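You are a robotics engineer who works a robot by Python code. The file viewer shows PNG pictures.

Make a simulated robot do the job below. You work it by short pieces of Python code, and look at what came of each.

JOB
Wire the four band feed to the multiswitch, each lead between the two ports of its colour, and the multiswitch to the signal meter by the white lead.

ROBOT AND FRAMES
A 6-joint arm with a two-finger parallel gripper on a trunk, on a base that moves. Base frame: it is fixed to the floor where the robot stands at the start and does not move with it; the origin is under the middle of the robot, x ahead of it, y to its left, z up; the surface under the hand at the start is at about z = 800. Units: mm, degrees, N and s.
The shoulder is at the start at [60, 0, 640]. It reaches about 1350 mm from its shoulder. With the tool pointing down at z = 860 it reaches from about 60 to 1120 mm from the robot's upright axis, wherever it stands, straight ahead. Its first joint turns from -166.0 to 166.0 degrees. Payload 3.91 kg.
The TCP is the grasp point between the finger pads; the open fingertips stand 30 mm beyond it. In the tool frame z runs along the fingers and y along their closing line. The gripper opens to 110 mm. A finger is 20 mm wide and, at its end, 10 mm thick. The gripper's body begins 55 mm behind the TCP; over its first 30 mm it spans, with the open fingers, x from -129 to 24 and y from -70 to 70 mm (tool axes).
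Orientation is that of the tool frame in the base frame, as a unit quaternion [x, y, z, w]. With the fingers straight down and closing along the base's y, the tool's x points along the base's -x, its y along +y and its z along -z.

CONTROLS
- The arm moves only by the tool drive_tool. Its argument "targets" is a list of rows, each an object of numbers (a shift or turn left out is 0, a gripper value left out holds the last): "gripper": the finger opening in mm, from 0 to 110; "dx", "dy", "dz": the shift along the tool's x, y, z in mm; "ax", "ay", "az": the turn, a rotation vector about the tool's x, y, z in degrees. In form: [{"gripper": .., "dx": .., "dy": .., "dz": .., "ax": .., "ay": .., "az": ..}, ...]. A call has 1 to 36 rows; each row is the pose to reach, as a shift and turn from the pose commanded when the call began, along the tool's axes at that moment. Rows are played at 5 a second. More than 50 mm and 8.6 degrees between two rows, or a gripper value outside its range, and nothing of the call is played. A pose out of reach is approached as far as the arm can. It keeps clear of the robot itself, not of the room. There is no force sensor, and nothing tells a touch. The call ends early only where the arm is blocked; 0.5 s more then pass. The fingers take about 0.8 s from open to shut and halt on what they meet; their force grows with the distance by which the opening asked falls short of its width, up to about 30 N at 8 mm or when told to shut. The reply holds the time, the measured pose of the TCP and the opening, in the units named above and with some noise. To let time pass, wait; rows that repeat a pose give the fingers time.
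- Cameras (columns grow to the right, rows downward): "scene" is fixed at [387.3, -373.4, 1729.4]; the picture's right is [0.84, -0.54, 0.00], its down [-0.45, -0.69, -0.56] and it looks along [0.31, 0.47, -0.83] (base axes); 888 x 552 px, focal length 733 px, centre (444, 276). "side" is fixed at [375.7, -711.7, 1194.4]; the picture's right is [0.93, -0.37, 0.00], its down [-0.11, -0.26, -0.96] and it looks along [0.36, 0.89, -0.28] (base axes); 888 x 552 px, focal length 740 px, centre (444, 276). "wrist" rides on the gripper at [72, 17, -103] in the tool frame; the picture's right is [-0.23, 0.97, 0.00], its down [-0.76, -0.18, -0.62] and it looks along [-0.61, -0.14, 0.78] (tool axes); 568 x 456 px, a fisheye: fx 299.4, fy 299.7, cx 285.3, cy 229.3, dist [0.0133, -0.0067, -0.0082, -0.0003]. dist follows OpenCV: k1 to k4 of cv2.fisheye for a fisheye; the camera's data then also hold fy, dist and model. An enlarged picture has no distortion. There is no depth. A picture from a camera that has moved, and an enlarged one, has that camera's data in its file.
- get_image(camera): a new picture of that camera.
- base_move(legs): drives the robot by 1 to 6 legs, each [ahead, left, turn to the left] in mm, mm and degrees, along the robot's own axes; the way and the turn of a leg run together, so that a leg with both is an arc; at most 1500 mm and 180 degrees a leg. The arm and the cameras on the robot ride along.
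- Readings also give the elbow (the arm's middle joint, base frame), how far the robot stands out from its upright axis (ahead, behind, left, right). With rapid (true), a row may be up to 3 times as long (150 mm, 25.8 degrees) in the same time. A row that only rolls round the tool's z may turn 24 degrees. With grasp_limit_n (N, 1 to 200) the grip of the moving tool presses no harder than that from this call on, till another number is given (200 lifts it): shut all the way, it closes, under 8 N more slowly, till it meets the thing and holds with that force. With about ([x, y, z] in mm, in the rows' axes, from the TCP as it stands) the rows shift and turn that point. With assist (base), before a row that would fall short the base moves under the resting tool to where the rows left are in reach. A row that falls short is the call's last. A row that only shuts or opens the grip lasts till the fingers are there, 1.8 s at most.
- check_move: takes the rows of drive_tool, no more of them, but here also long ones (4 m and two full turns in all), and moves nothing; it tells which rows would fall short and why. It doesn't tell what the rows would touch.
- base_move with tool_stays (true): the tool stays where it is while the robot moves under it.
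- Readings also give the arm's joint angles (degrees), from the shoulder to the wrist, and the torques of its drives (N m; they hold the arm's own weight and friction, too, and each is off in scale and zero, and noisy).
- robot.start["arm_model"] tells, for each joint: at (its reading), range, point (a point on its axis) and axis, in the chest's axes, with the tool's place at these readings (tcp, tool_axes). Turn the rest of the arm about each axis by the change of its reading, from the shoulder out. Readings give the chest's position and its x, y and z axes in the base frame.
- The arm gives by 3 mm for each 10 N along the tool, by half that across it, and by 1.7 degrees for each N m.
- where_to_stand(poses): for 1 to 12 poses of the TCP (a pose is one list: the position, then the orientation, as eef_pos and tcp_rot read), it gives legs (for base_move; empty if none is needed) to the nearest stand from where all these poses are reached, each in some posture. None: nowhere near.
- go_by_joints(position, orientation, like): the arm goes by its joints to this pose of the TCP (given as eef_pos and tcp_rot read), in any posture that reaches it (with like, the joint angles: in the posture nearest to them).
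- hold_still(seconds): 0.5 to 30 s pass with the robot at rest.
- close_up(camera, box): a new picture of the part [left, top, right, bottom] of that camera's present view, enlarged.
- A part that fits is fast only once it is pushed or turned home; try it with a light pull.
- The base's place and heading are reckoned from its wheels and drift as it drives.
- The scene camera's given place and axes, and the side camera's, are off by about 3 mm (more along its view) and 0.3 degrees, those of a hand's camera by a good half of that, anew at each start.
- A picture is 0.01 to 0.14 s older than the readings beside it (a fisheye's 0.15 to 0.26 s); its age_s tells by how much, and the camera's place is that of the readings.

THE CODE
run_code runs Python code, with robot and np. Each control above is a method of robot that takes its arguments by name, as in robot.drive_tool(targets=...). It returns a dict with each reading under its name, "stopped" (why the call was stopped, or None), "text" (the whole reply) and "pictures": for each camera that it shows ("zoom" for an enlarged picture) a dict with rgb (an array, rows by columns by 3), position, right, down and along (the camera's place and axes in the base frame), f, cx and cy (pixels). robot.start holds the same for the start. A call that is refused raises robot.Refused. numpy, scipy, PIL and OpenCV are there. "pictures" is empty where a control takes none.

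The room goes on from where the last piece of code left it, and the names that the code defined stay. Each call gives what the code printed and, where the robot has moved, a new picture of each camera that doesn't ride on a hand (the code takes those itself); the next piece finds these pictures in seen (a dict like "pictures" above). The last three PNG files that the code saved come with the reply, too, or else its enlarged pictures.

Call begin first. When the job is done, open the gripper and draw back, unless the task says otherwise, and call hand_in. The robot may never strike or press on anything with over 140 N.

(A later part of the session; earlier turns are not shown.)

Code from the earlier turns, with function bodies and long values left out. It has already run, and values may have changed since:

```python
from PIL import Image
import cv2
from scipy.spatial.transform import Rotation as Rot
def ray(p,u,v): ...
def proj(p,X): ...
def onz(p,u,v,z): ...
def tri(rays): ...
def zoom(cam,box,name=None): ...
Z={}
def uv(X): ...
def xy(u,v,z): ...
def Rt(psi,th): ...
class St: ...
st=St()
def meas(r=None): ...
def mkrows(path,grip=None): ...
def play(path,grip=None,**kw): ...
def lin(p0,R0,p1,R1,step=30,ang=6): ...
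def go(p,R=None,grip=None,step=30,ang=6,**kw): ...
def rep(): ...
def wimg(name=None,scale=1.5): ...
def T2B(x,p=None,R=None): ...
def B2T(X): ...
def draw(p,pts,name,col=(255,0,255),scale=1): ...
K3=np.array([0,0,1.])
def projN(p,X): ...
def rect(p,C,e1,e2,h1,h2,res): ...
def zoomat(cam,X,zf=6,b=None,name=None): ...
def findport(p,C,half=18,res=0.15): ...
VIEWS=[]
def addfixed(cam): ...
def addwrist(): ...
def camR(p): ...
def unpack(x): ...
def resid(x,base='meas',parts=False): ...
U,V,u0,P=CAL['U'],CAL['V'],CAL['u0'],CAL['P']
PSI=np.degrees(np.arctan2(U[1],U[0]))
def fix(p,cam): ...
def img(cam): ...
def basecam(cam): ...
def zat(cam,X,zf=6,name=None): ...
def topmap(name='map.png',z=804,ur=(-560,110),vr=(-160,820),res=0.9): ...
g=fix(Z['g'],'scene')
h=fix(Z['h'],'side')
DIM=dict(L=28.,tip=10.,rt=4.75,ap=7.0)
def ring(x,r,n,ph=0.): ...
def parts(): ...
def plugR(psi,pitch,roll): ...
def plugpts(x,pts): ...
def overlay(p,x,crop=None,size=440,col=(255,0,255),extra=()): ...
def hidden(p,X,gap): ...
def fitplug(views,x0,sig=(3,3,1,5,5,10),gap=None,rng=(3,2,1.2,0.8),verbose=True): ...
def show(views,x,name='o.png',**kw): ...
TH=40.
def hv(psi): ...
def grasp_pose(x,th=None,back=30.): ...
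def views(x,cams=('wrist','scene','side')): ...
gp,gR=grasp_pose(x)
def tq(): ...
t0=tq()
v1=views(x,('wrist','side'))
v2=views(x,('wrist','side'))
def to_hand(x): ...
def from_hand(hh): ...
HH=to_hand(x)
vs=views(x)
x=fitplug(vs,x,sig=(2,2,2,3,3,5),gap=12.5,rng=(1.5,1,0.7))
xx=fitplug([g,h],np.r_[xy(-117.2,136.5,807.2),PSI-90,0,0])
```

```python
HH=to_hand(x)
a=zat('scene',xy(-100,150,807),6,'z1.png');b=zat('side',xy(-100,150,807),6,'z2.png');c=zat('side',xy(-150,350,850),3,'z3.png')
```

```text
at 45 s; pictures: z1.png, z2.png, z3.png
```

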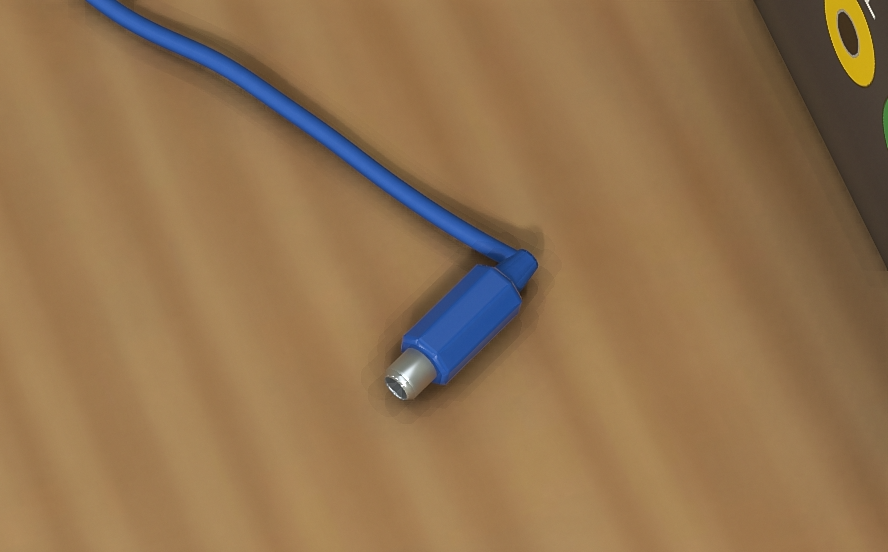

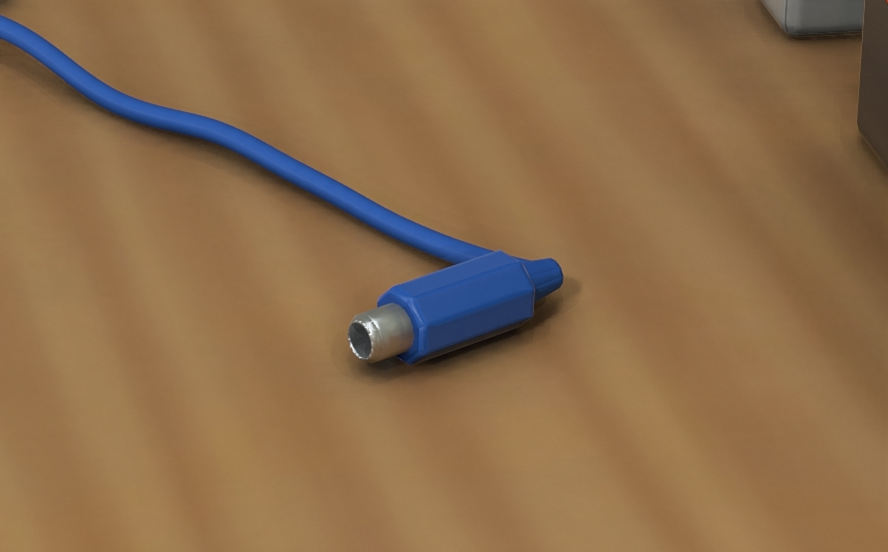

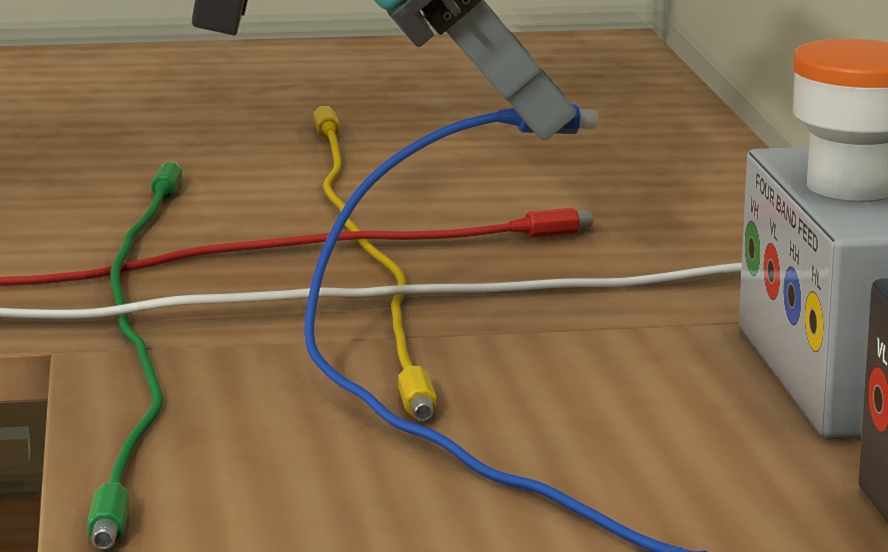

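```python
go(xy(-130,380,1050),step=20)
go(xy(-110,200,1220),step=20)
go(xy(-100,130,1280),step=12);st.last=robot.hold_still(seconds=1.5);rep()
```

```text
t 54.8 uv [-100.07  130.58 1278.6 ] err [ 0.08  0.57 -1.4 ] rot err [ 0.13 -0.14  0.17] gap 12.4 q [3.2, -0.4, 0.0, 73.2, -8.0, 67.7, 12.1]
at 55 s; pictures: scene, side
```

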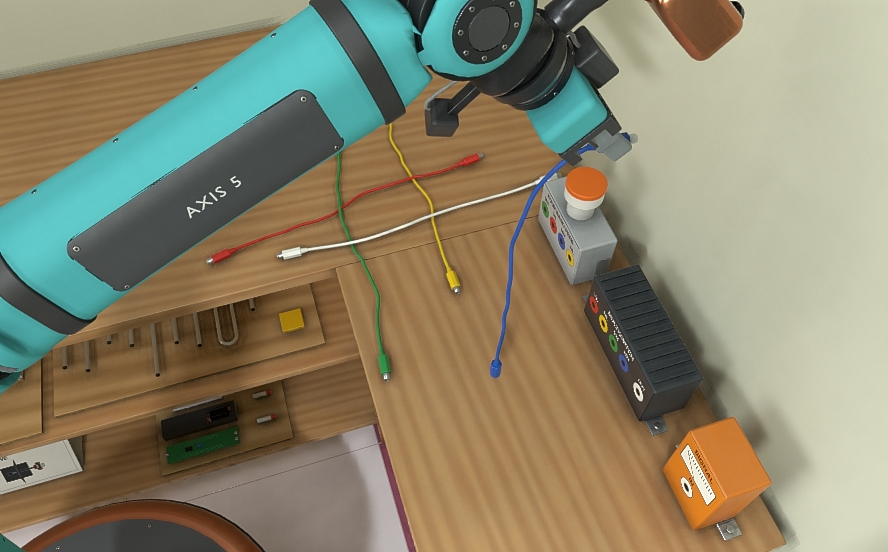

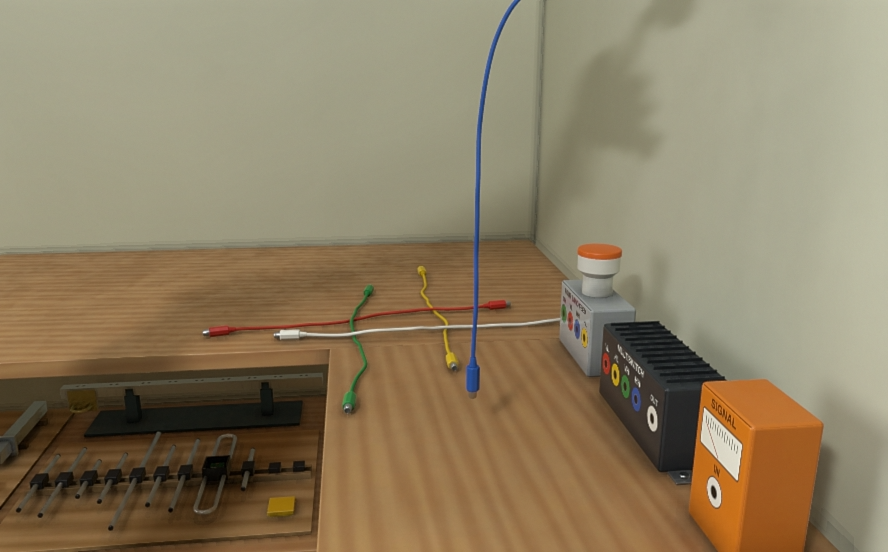

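```python
tipX,e=tri([ray(basecam('scene'),495,376),ray(basecam('side'),473,397)]);print(uv(tipX),e)
drop=st.p[2]-tipX[2];offu=uv(tipX)[0]-uv(st.p)[0];print(drop,offu)
def lay(start,end,drop,zend=905,step=14):
    # start,end: TCP (u,v); lowers while travelling, lead kept nearly taut
    z0=800+drop+8
    go(xy(*start,max(st.p[2],z0+20)),step=15);robot.hold_still(seconds=1.5);go(xy(*start,z0),step=10)
    s=np.linspace(0,1,200);L=z0-800+0.;hh=L-(z0-zend)*s**1.5
    d=0.55*(L-hh)+0.45*np.sqrt(np.maximum(L*L-hh*hh,0));d/=d[-1]
    pts=np.array([xy(start[0]+(end[0]-start[0])*a,start[1]+(end[1]-start[1])*a,800+b) for a,b in zip(d,hh)])
    c=np.r_[0,np.cumsum(np.linalg.norm(np.diff(pts,axis=0),axis=1))];n=int(c[-1]/step)+1
    play([(np.array([np.interp(t,c,pts[:,i]) for i in range(3)]),st.R) for t in np.linspace(0,c[-1],n+1)[1:]])
lay((-105,-75),(-85,310),drop);rep();topmap()
```

```text
[-168.55  133.84  843.47] [0.14, 0.14]
436.53040605675403 -68.55039957572808
t 70.4 uv [-85.34 310.46 904.4 ] err [-0.21  0.53 -0.6 ] rot err [0.05 0.02 0.14] gap 12.4 q [-12.8, 5.5, 0.0, 106.3, -30.9, 35.4, 48.0]
at 70 s; pictures: scene, side, map.png
```

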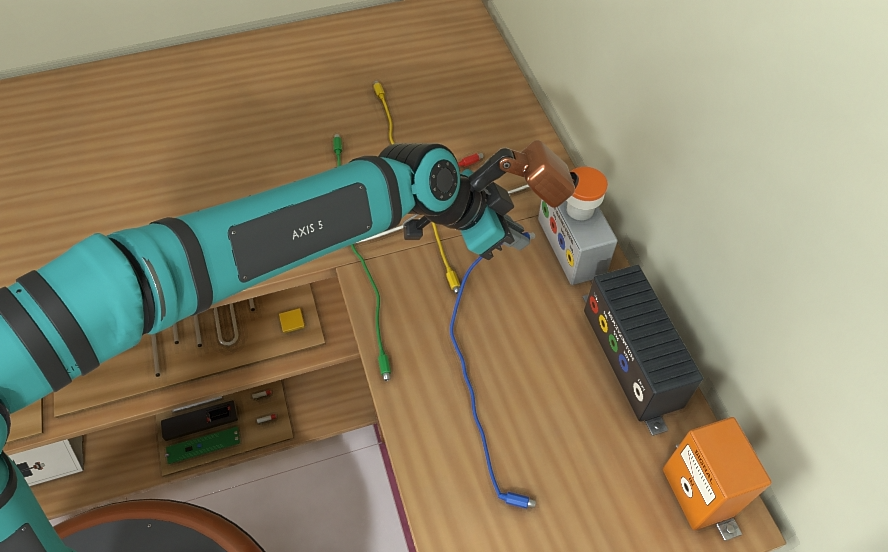

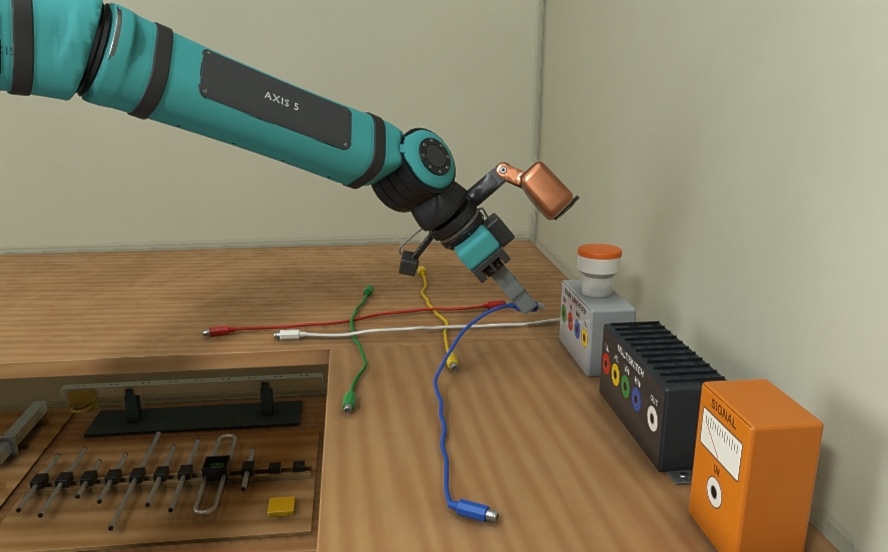

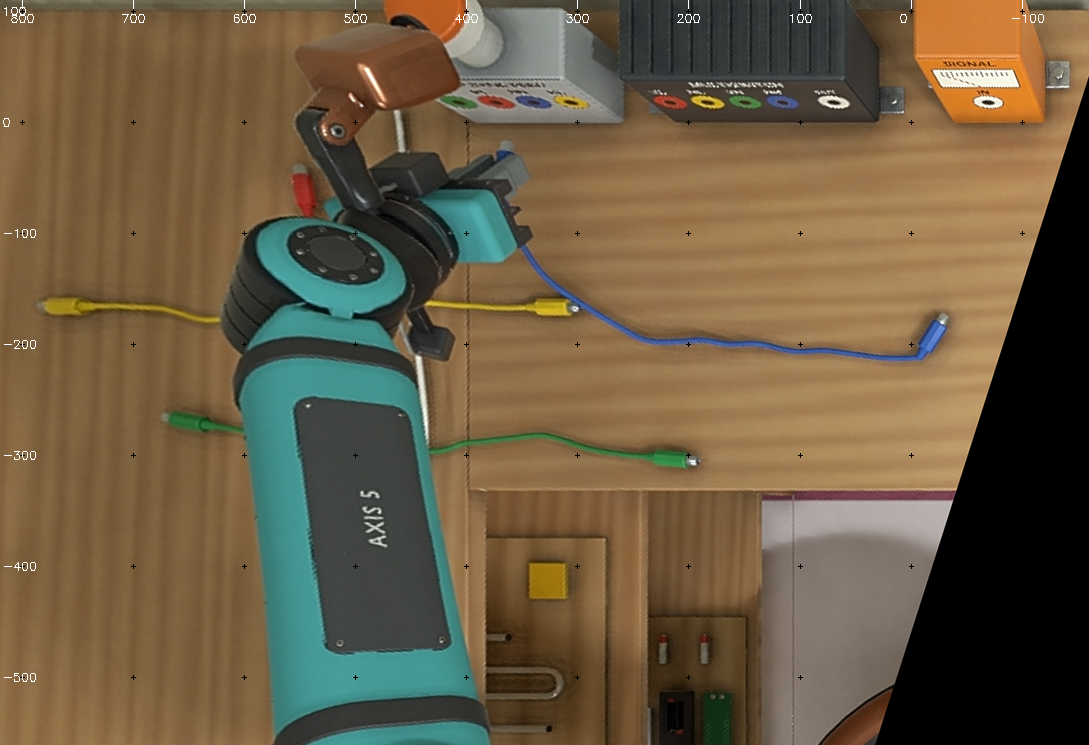

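```python
def align(x,port,front_u):
    ax=plugR(*x[3:6]).apply([1,0,0]);c=np.cross(ax,U);dR=Rot.from_rotvec(c/np.linalg.norm(c)*np.arcsin(np.linalg.norm(c)))
    R=dR*st.R;h=B2T(x[:3]);return P[port]+U*front_u-R.apply(h),R
def circ(port,r=5.2): 
    a=np.linspace(0,2*np.pi,24,endpoint=False);return P[port]+r*(np.cos(a)[:,None]*V+np.sin(a)[:,None]*K3)
def inhand(port=None,name='o.png',sig=(1.5,1.5,1.5,2,3,4),cams=('wrist','scene','side'),rng=(1.5,1,0.7)):
    global HH,vs
    x=from_hand(HH);vs=views(x,cams);x=fitplug(vs,x,sig=sig,gap=12.5,rng=rng);HH=to_hand(x)
    show(vs,x,name,size=480,crop=30,extra=[circ(port)] if port else ())
    if port: print('tip rel port (u,v,z)',uv(plugpts(x,np.array([[DIM['tip'],0,0]]))[0])-uv(P[port]),'in hand',HH[0])
    return x
x=inhand('Fb','o1.png')
p,R=align(x,'Fb',-40);go(p,R,step=10,ang=3)
p,R=align(from_hand(HH),'Fb',-19);go(p,R,step=6);st.last=robot.hold_still(seconds=0.5);rep()
x=inhand('Fb','o.png');zat('side',xy(0,310,920),4,'z1.png');
```

```text
fit uv [-55.91 310.53 882.66] dpsi -0.44 pitch -5.03 roll -1.3 med res [(18, 0.05), (35, 0.06), (61, 0.06)]
tip rel port (u,v,z) [-46.74  -0.    33.56] in hand [-7.93  0.53 35.81]
t 73.5 uv [-49.57 309.92 867.3 ] err [ 0.4   0.12 -0.7 ] rot err [-0.12  0.13 -0.01] gap 12.4 q [-11.8, 8.9, 0.0, 107.4, -41.6, 28.1, 57.4]
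fit uv [-18.66 310.14 848.07] dpsi 0.22 pitch -0.19 roll -1.7 med res [(20, 0.09), (38, 0.08), (59, 0.05)]
tip rel port (u,v,z) [-9.46 -0.29 -0.25] in hand [-8.01  0.2  36.21]
at 74 s; pictures: scene, side, o1.png, o.png, z1.png
```

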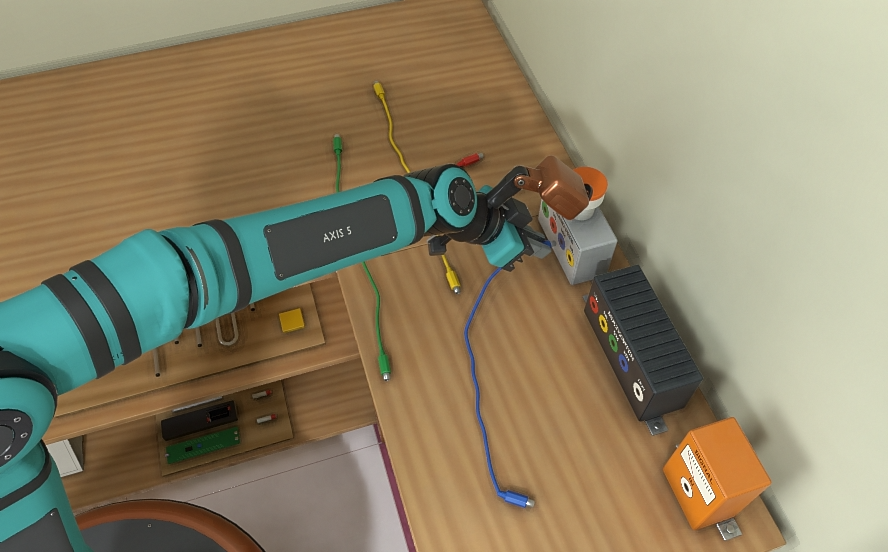

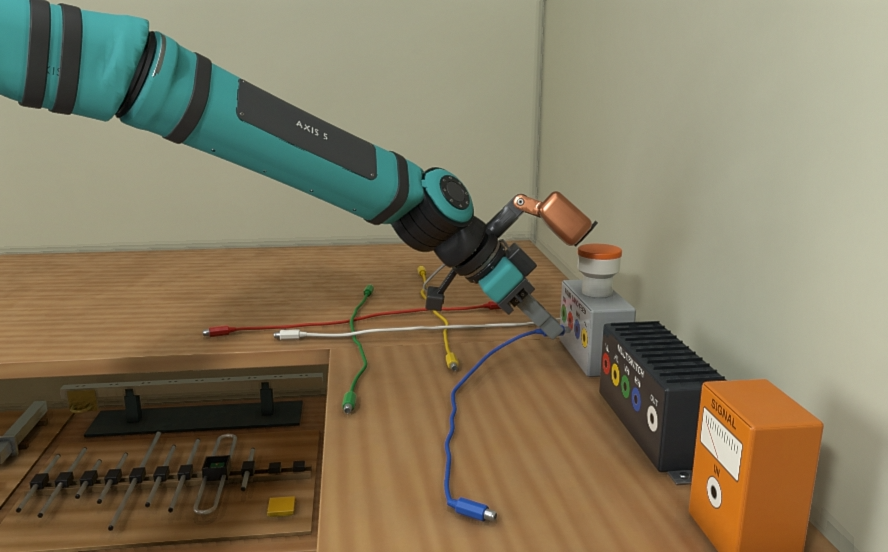

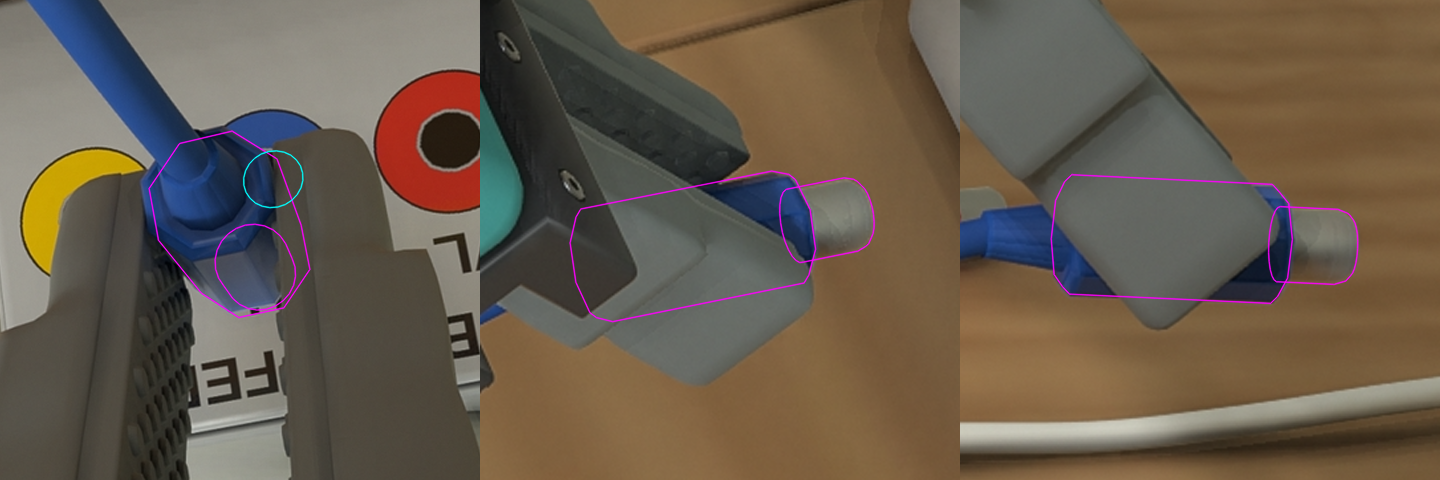

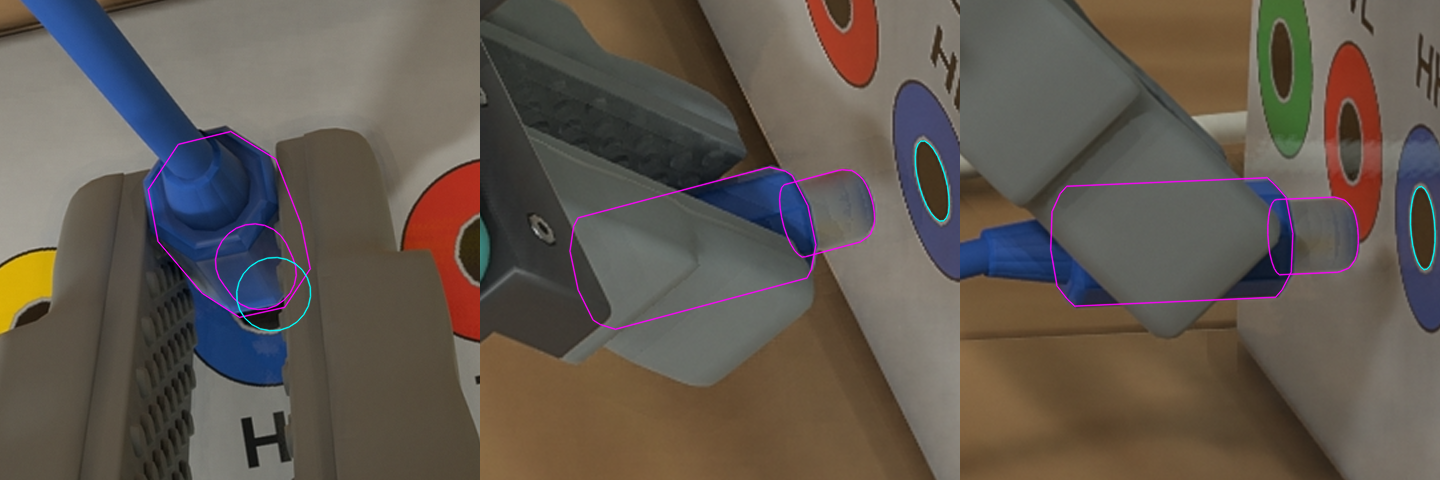

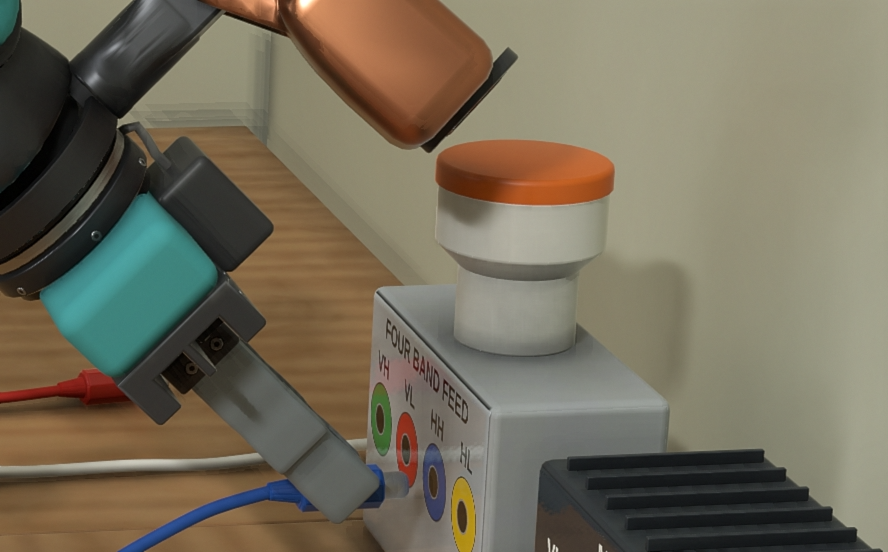

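```python
k_,l_=fix(Z['k'],'side'),fix(Z['l'],'scene');p0,R0=VIEWS[0]['cmd']
X,e=tri([ray(k_,717,164),ray(l_,654,208)]);print(R0.inv().apply(X-p0),e)
for yy in(-30,-20,-10,0,10):
    out=[]
    for pix in[(640,230),(678,197),(717,164)]:
        o,d=ray(k_,*pix);o=R0.inv().apply(o-p0);d=R0.inv().apply(d);out.append(o+d*(yy-o[1])/d[1])
    print(yy,out,uv(T2B(out[0])))
zz=zat('side',xy(10,310,955),6,'z1.png');zs=zat('scene',xy(10,310,965),6,'z2.png')
print('horn',uv(tri([ray(fix(Z['a'],'scene'),429,98),ray(zat('side',xy(0,310,920),4),525,157)])[0]))
wimg('w.png');
```

```text
[-134.03  -33.09  -54.35] [0.63, 0.63]
-30 [array([-95.22, -30.  , -49.44]), array([-115.01,  -30.  ,  -51.47]), array([-135.03,  -30.  ,  -53.25])] [-17.38 279.98 970.31]
-20 [array([-95.99, -20.  , -46.61]), array([-116.04,  -20.  ,  -48.67]), array([-136.33,  -20.  ,  -50.47])] [-14.91 290.   968.85]
-10 [array([-96.76, -10.  , -43.78]), array([-117.07,  -10.  ,  -45.87]), array([-137.62,  -10.  ,  -47.7 ])] [-12.44 300.02 967.4 ]
0 [array([-97.53,   0.  , -40.96]), array([-118.11,    0.  ,  -43.07]), array([-138.92,    0.  ,  -44.92])] [ -9.97 310.04 965.94]
10 [array([-98.3 ,  10.  , -38.13]), array([-119.14,   10.  ,  -40.27]), array([-140.22,   10.  ,  -42.14])] [ -7.5  320.06 964.49]
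horn [ 28.74 323.07 955.65]
at 74 s; pictures: z1.png, z2.png, w.png
```

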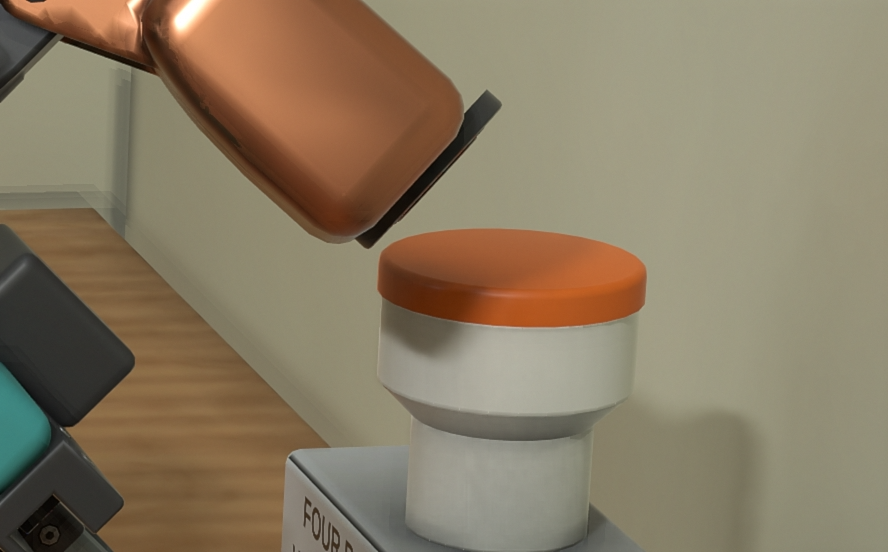

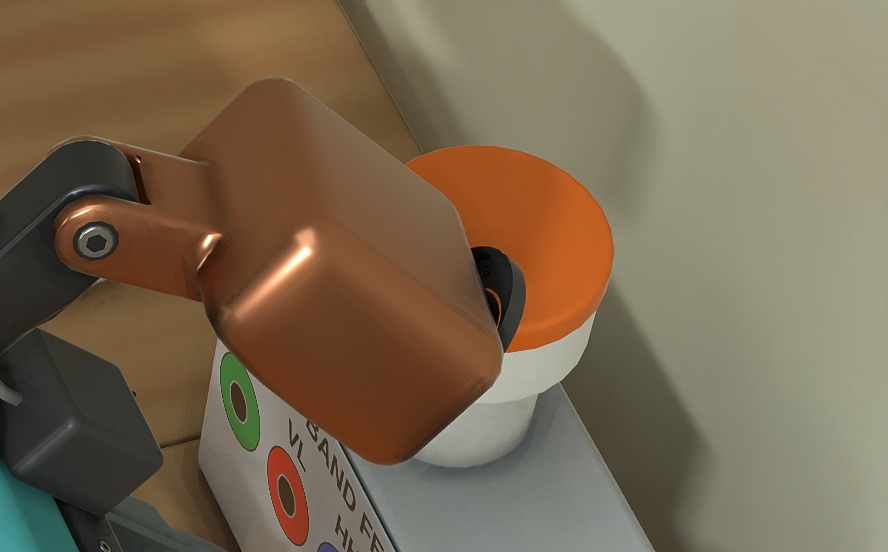

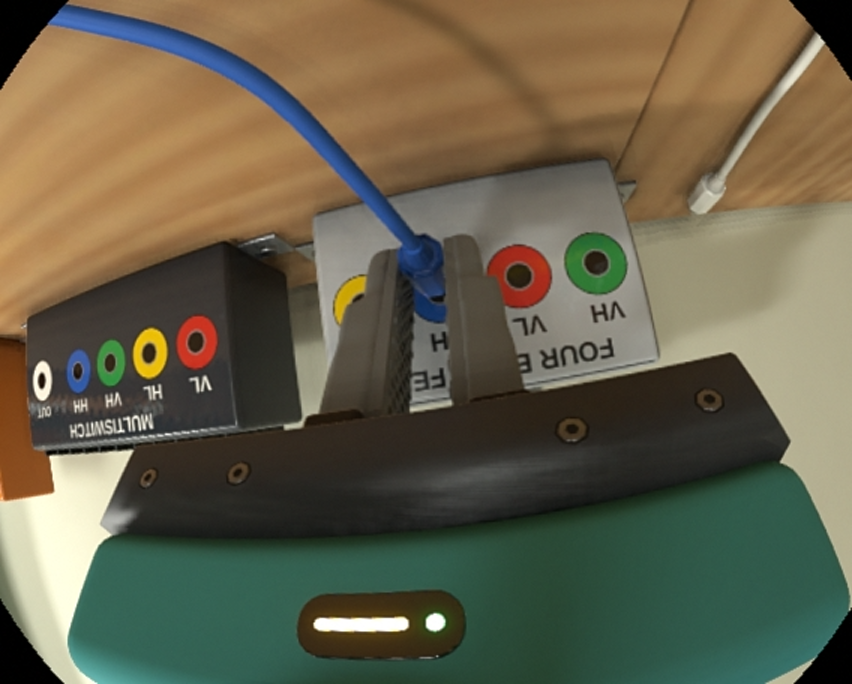

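```python
AM=robot.start['arm_model']
def jac(r=None):
    r=r or st.last;q=np.array(r['joint angles']);pts=np.array(AM['point'],float);ax=np.array(AM['axis'],float);tcp=np.array(AM['tcp'],float)
    for i in range(7):
        if np.linalg.norm(ax[i])<0.5: continue
        R=Rot.from_rotvec(ax[i]/np.linalg.norm(ax[i])*np.radians(q[i]-AM['at'][i]))
        pts[i+1:]=pts[i]+R.apply(pts[i+1:]-pts[i]) if i<6 else pts[i+1:]
        if i<6: ax[i+1:]=R.apply(ax[i+1:])
        tcp=pts[i]+R.apply(tcp-pts[i])
    return np.array([np.cross(ax[i],tcp+st.R.apply([0,0,28])-pts[i])/1000 for i in range(7)])
def force(t0):
    J=jac();w=np.array([1,1,0,1.5,4,4,4]);F=np.linalg.lstsq(J*w[:,None],(tq()-t0)*w,rcond=None)[0]
    return np.array([F@U,F@V,F[2]])
def quick(x=None,cams=('scene','side')):
    x=from_hand(HH) if x is None else x
    vs=views(x,cams);return fitplug(vs,x,sig=(2,2,1,2,3,3),gap=12.5,rng=(2,1,0.7),verbose=False),vs
p,R=align(x,'Fb',-12);go(p,R,step=3);t0=tq();base_p=st.p.copy()
shots=[]
for fu in(-9,-6,-4,-2,0):
    go(base_p+U*(fu+12),step=1.5);xq,vq=quick();print(fu,'F',force(t0),'front',uv(xq[:3])-uv(P['Fb']),'ang',xq[3]-PSI,xq[4],'meas',uv(meas()[0])-uv(st.p))
    shots.append(overlay(vq[1],xq,size=300,crop=30))
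    if force(t0)[0]>25: break
Image.fromarray(np.hstack(shots)).save('o.png')
```

```text
-9 F [1.13 0.11 0.25] front [-9.47 -0.22  0.19] ang 0.19584781464776846 0.3467709168900124 meas [-0.38 -0.02 -0.82]
-6 F [ 3.78  0.15 -1.7 ] front [-5.81 -0.31  0.13] ang -0.17007615432267364 0.5043408352152514 meas [-2.09 -0.19 -0.02]
-4 F [ 6.56 -0.83 -0.46] front [-5.97 -0.26  0.15] ang -0.6335406431919761 0.6704022510728409 meas [-2.42  0.15  1.28]
-2 F [10.52 -0.26 -1.69] front [-3.81 -0.23 -0.01] ang 0.16511287293162447 -0.1291689784040141 meas [-2.73  1.54  0.38]
0 F [ 9.5   0.32 -1.6 ] front [ 0.36 -1.1   0.21] ang 0.46441275821215733 -0.6570148518168806 meas [-2.89  0.48 -0.82]
at 78 s; pictures: scene, side, o.png
```

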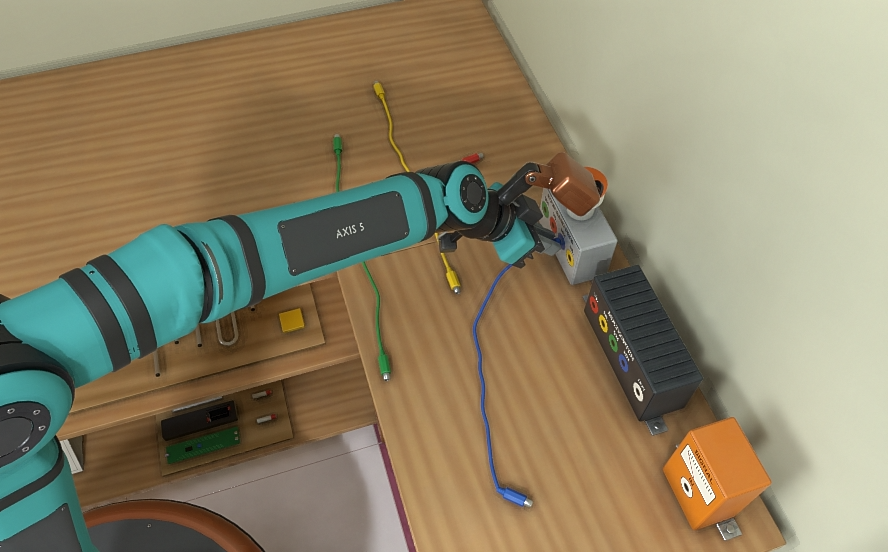

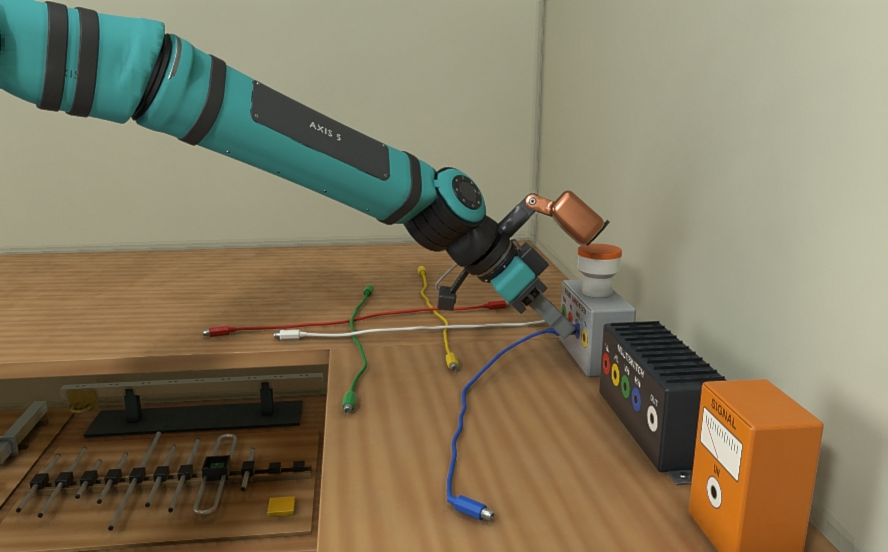

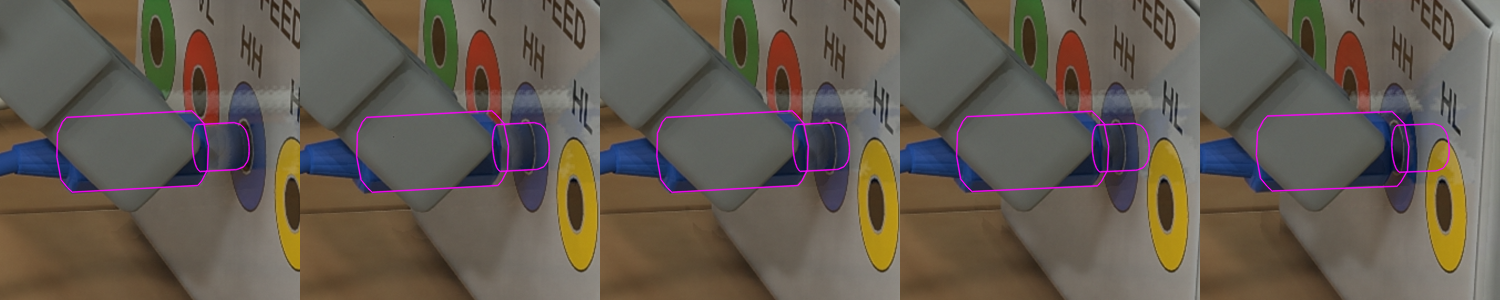

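```python
def crop(cam,X,half=22,size=400,zf=6):
    p=zat(cam,X,zf if cam!='wrist' else 4);c=projN(p,X);sc=p['f']/((X-p['position'])@p['along']);k=size/(2*half*sc)
    return cv2.warpAffine(p['rgb'],np.array([[k,0,size/2-k*c[0]],[0,k,size/2-k*c[1]]]),(size,size),flags=cv2.INTER_CUBIC)
def pair(port,size=360): return np.vstack([crop('side',P[port]-U*8,size=size),crop('scene',P[port]-U*8,size=size)])
shots=[pair('Fb')]
for fu in(1.5,3,4.5,6):
    go(base_p+U*(fu+12),step=1.5);print(fu,'F',force(t0),'meas',uv(meas()[0])-uv(st.p),st.last['finger_gap'])
    shots.append(pair('Fb'))
    if force(t0)[0]>20: break
Image.fromarray(np.hstack(shots)).save('o.png')
```

```text
1.5 F [ 9.74 -1.1  -1.3 ] meas [-3.43 -0.4  -0.22] 12.4
3 F [11.9  -2.07 -1.91] meas [-2.65  0.   -1.52] 12.4
4.5 F [14.52  1.17 -1.21] meas [-3.99  0.15 -1.42] 12.4
6 F [19.46  0.37 -0.19] meas [-5.39  0.18 -1.32] 12.4
at 80 s; pictures: scene, side, o.png
```

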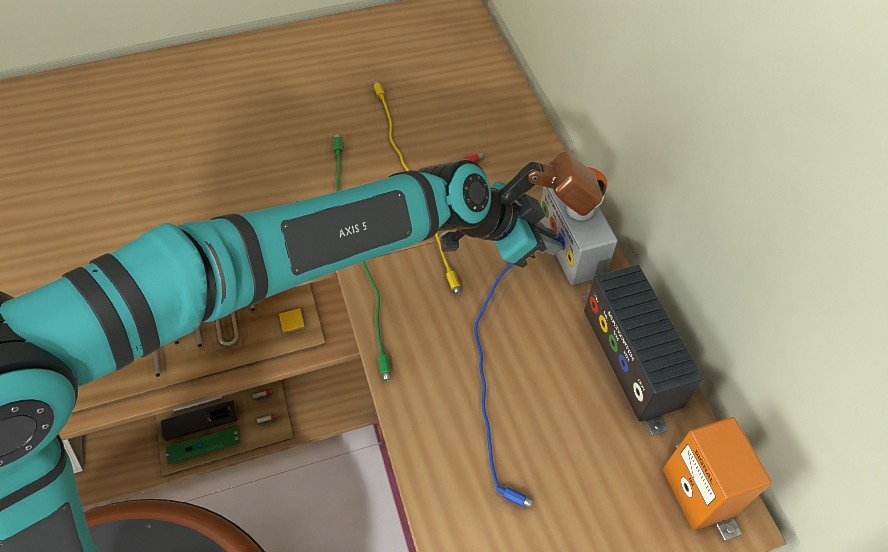

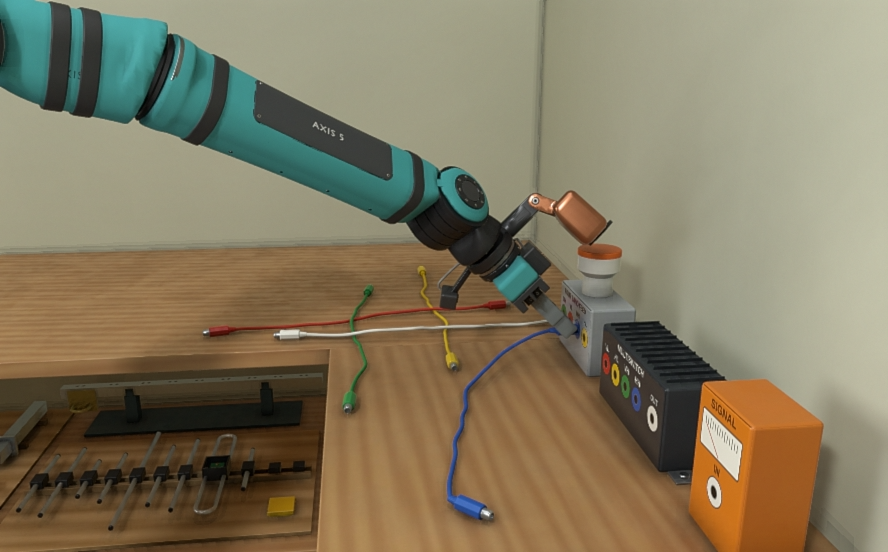

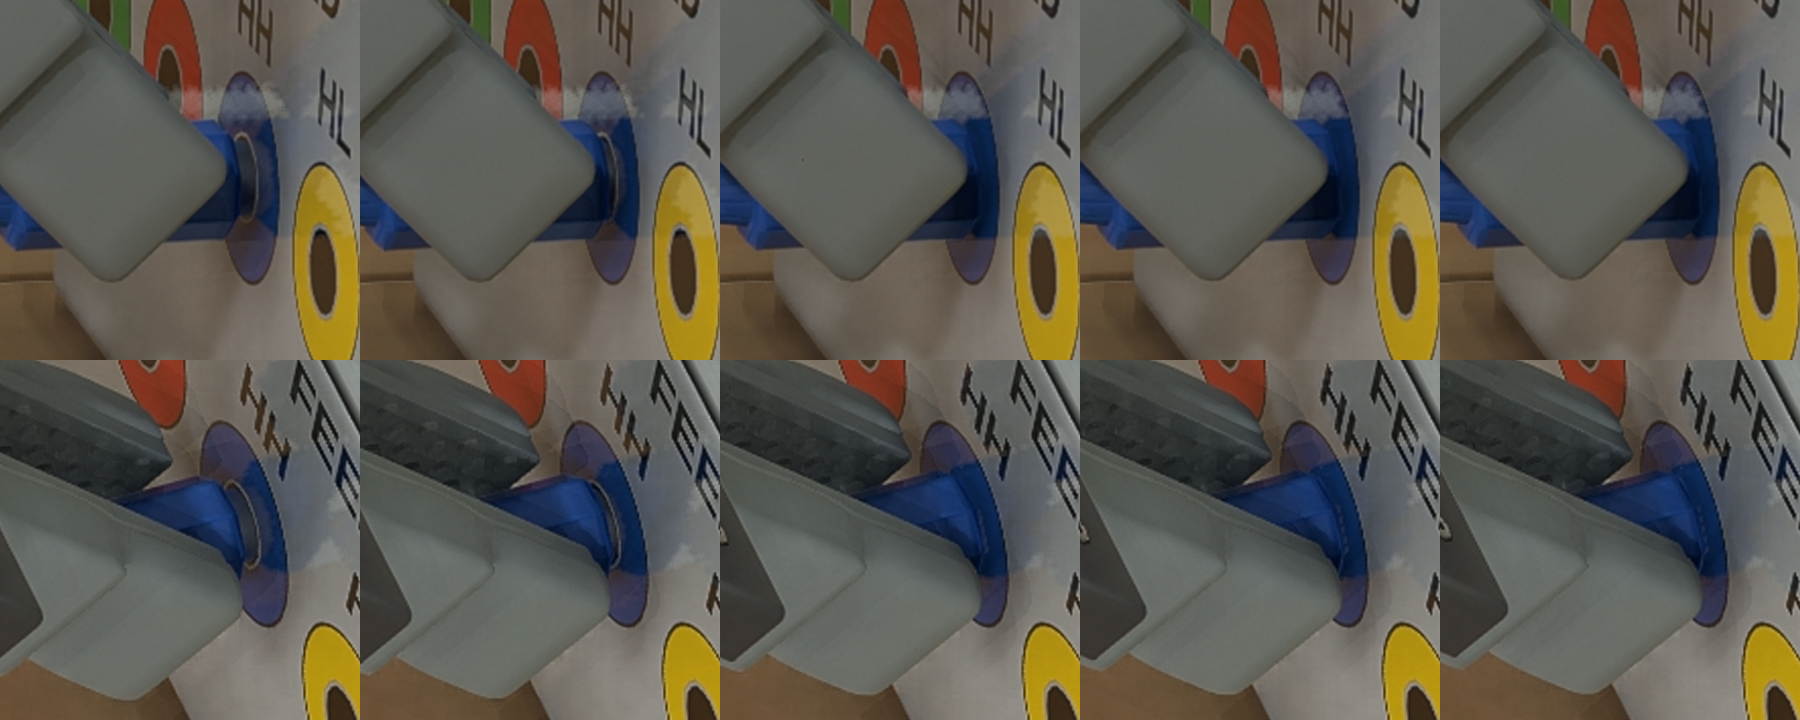

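```python
shots=[]
for fu in(0.3,-1.2,4.5,0.5):
    go(base_p+U*(fu+12),step=1.5);print(fu,'F',force(t0),'meas',uv(meas()[0])-uv(st.p),st.last['finger_gap'])
    shots.append(pair('Fb'))
play([(st.p,st.R)]*2,grip=22);rep()
go(st.p+st.R.apply([0,0,-12])+K3*8,step=5);go(st.p+K3*45-U*35,step=15)
shots.append(pair('Fb'))
Image.fromarray(np.hstack(shots)).save('o.png')
def seated(port,name=None):
    x=np.r_[P[port],PSI,0,0];vs=views(x,('scene','side'));x=fitplug(vs,x,sig=(2,1,1,3,3,20),rng=(1.5,1,0.7),verbose=False)
    print(port,'front',uv(x[:3])-uv(P[port]),'yaw %.1f pitch %.1f roll %.1f'%(x[3]-PSI,x[4],x[5]));
    if name: show(vs,x,name)
seated('Fb','o1.png')
```

```text
0.3 F [ 3.22 -1.81 -1.22] meas [ 0.05  0.   -1.62] 12.4
-1.2 F [-1.44 -1.15 -2.13] meas [ 1.55  0.   -1.72] 12.4
4.5 F [15.    1.14 -0.89] meas [-3.99  0.15 -1.42] 12.4
0.5 F [ 6.38 -2.11 -2.23] meas [-0.08  0.12 -1.62] 12.4
t 84.3 uv [-30.79 312.07 868.5 ] err [0.55 1.84 0.38] rot err [0.09 0.29 0.4 ] gap 21.5 q [-11.1, 10.5, 0.0, 105.5, -41.0, 27.9, 56.3]
Fb front [-0.14 -0.6   0.13] yaw 0.9 pitch -0.4 roll -15.2
at 87 s; pictures: scene, side, o.png, o1.png
```

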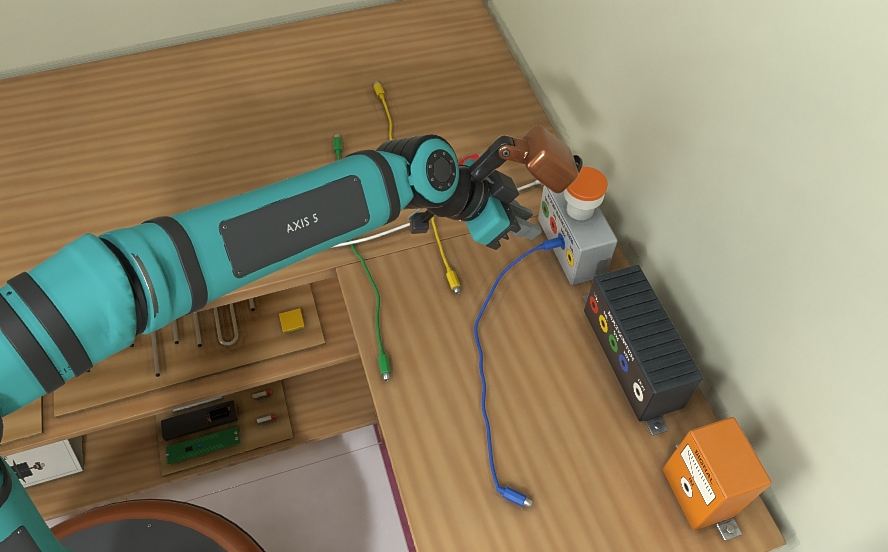

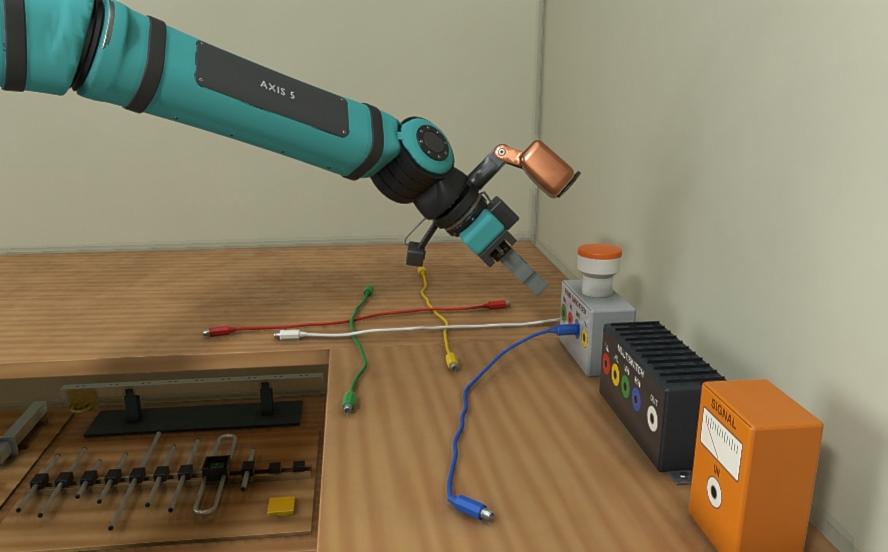

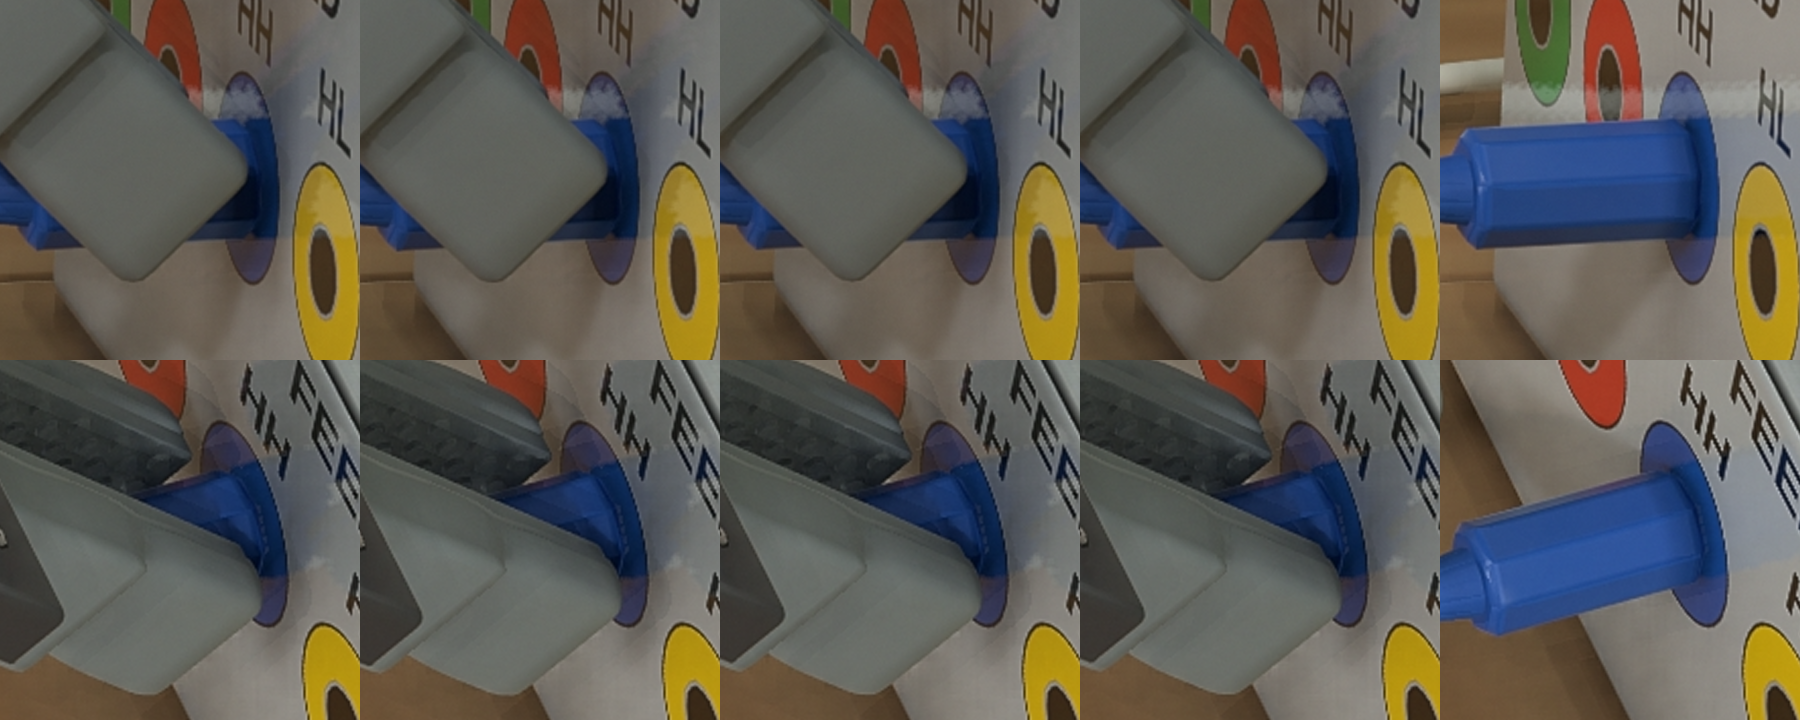

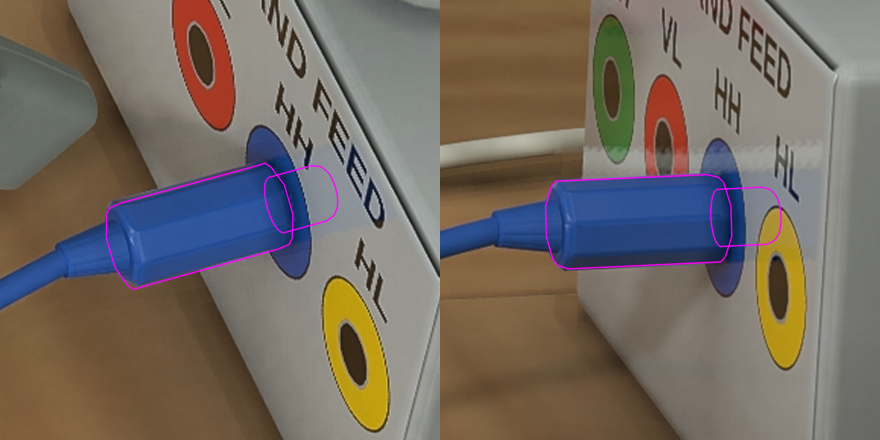

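```python
def cmask(im,c):
    hsv=cv2.cvtColor(im,cv2.COLOR_RGB2HSV).astype(int);H,Sa,Va=hsv[...,0],hsv[...,1],hsv[...,2]
    return {'b':(H>98)&(H<125)&(Sa>110),'g':(H>45)&(H<85)&(Sa>80),'r':((H<7)|(H>170))&(Sa>140),'y':(H>20)&(H<33)&(Sa>170)&(Va>90),'w':(Sa<55)&(Va>135)}[c].astype(np.uint8)
def locate(c,u,v,dpsi,z=807.3,name='o1.png',cams=('scene','side')):
    C=xy(u,v,z);p=zat('scene',C,6);res=0.25;im=rect(p,C,-V,-U,45,45,res)
    m=cv2.morphologyEx(cmask(im,c),cv2.MORPH_CLOSE,np.ones((7,7),np.uint8))
    m=cv2.morphologyEx(m,cv2.MORPH_OPEN,cv2.getStructuringElement(cv2.MORPH_ELLIPSE,(43,43)))
    n,lab,stt,cen=cv2.connectedComponentsWithStats(m);i=1+np.argmax(stt[1:,4]);yy,xx=np.nonzero(lab==i)
    pts=np.c_[u+45-yy*res,v+45-xx*res];c0=pts.mean(0);d=np.linalg.svd(pts-c0,full_matrices=False)[2][0]
    if d@hv(dpsi)[:2]<0:d=-d
    f=c0+d*13.5;x=np.r_[xy(f[0],f[1],z),PSI+np.degrees(np.arctan2(d[1],d[0])),0,0]
    vs=views(x,cams);x=fitplug(vs,x,sig=(4,4,1.5,8,4,15),rng=(3,2,1.2,0.8));show(vs,x,name);return x
x=locate('b',-195,-18,-35)
gp,gR=grasp_pose(x,back=30.5)
print(robot.check_move(targets=mkrows([(gp+[0,0,80],gR),(gp,gR)]))['text'])
go(gp+[0,0,100],gR,grip=34);go(gp+[0,0,20],step=20);st.last=robot.hold_still(seconds=0.5);rep()
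vs=views(x);show(vs,x,'o2.png')
```

```text
fit uv [-184.75  -24.56  807.66] dpsi -44.26 pitch 0.20 roll 0.1 med res [(127, 0.06), (119, 0.05)]
every row is in reach
t 91.8 uv [-207.12   -2.45  850.9 ] err [-0.3   0.93  0.69] rot err [-0.01 -0.07  0.02] gap 33.6 q [6.2, -6.6, 0.0, 125.7, -46.9, 44.6, 82.8]
at 92 s; pictures: scene, side, o1.png, o2.png
```

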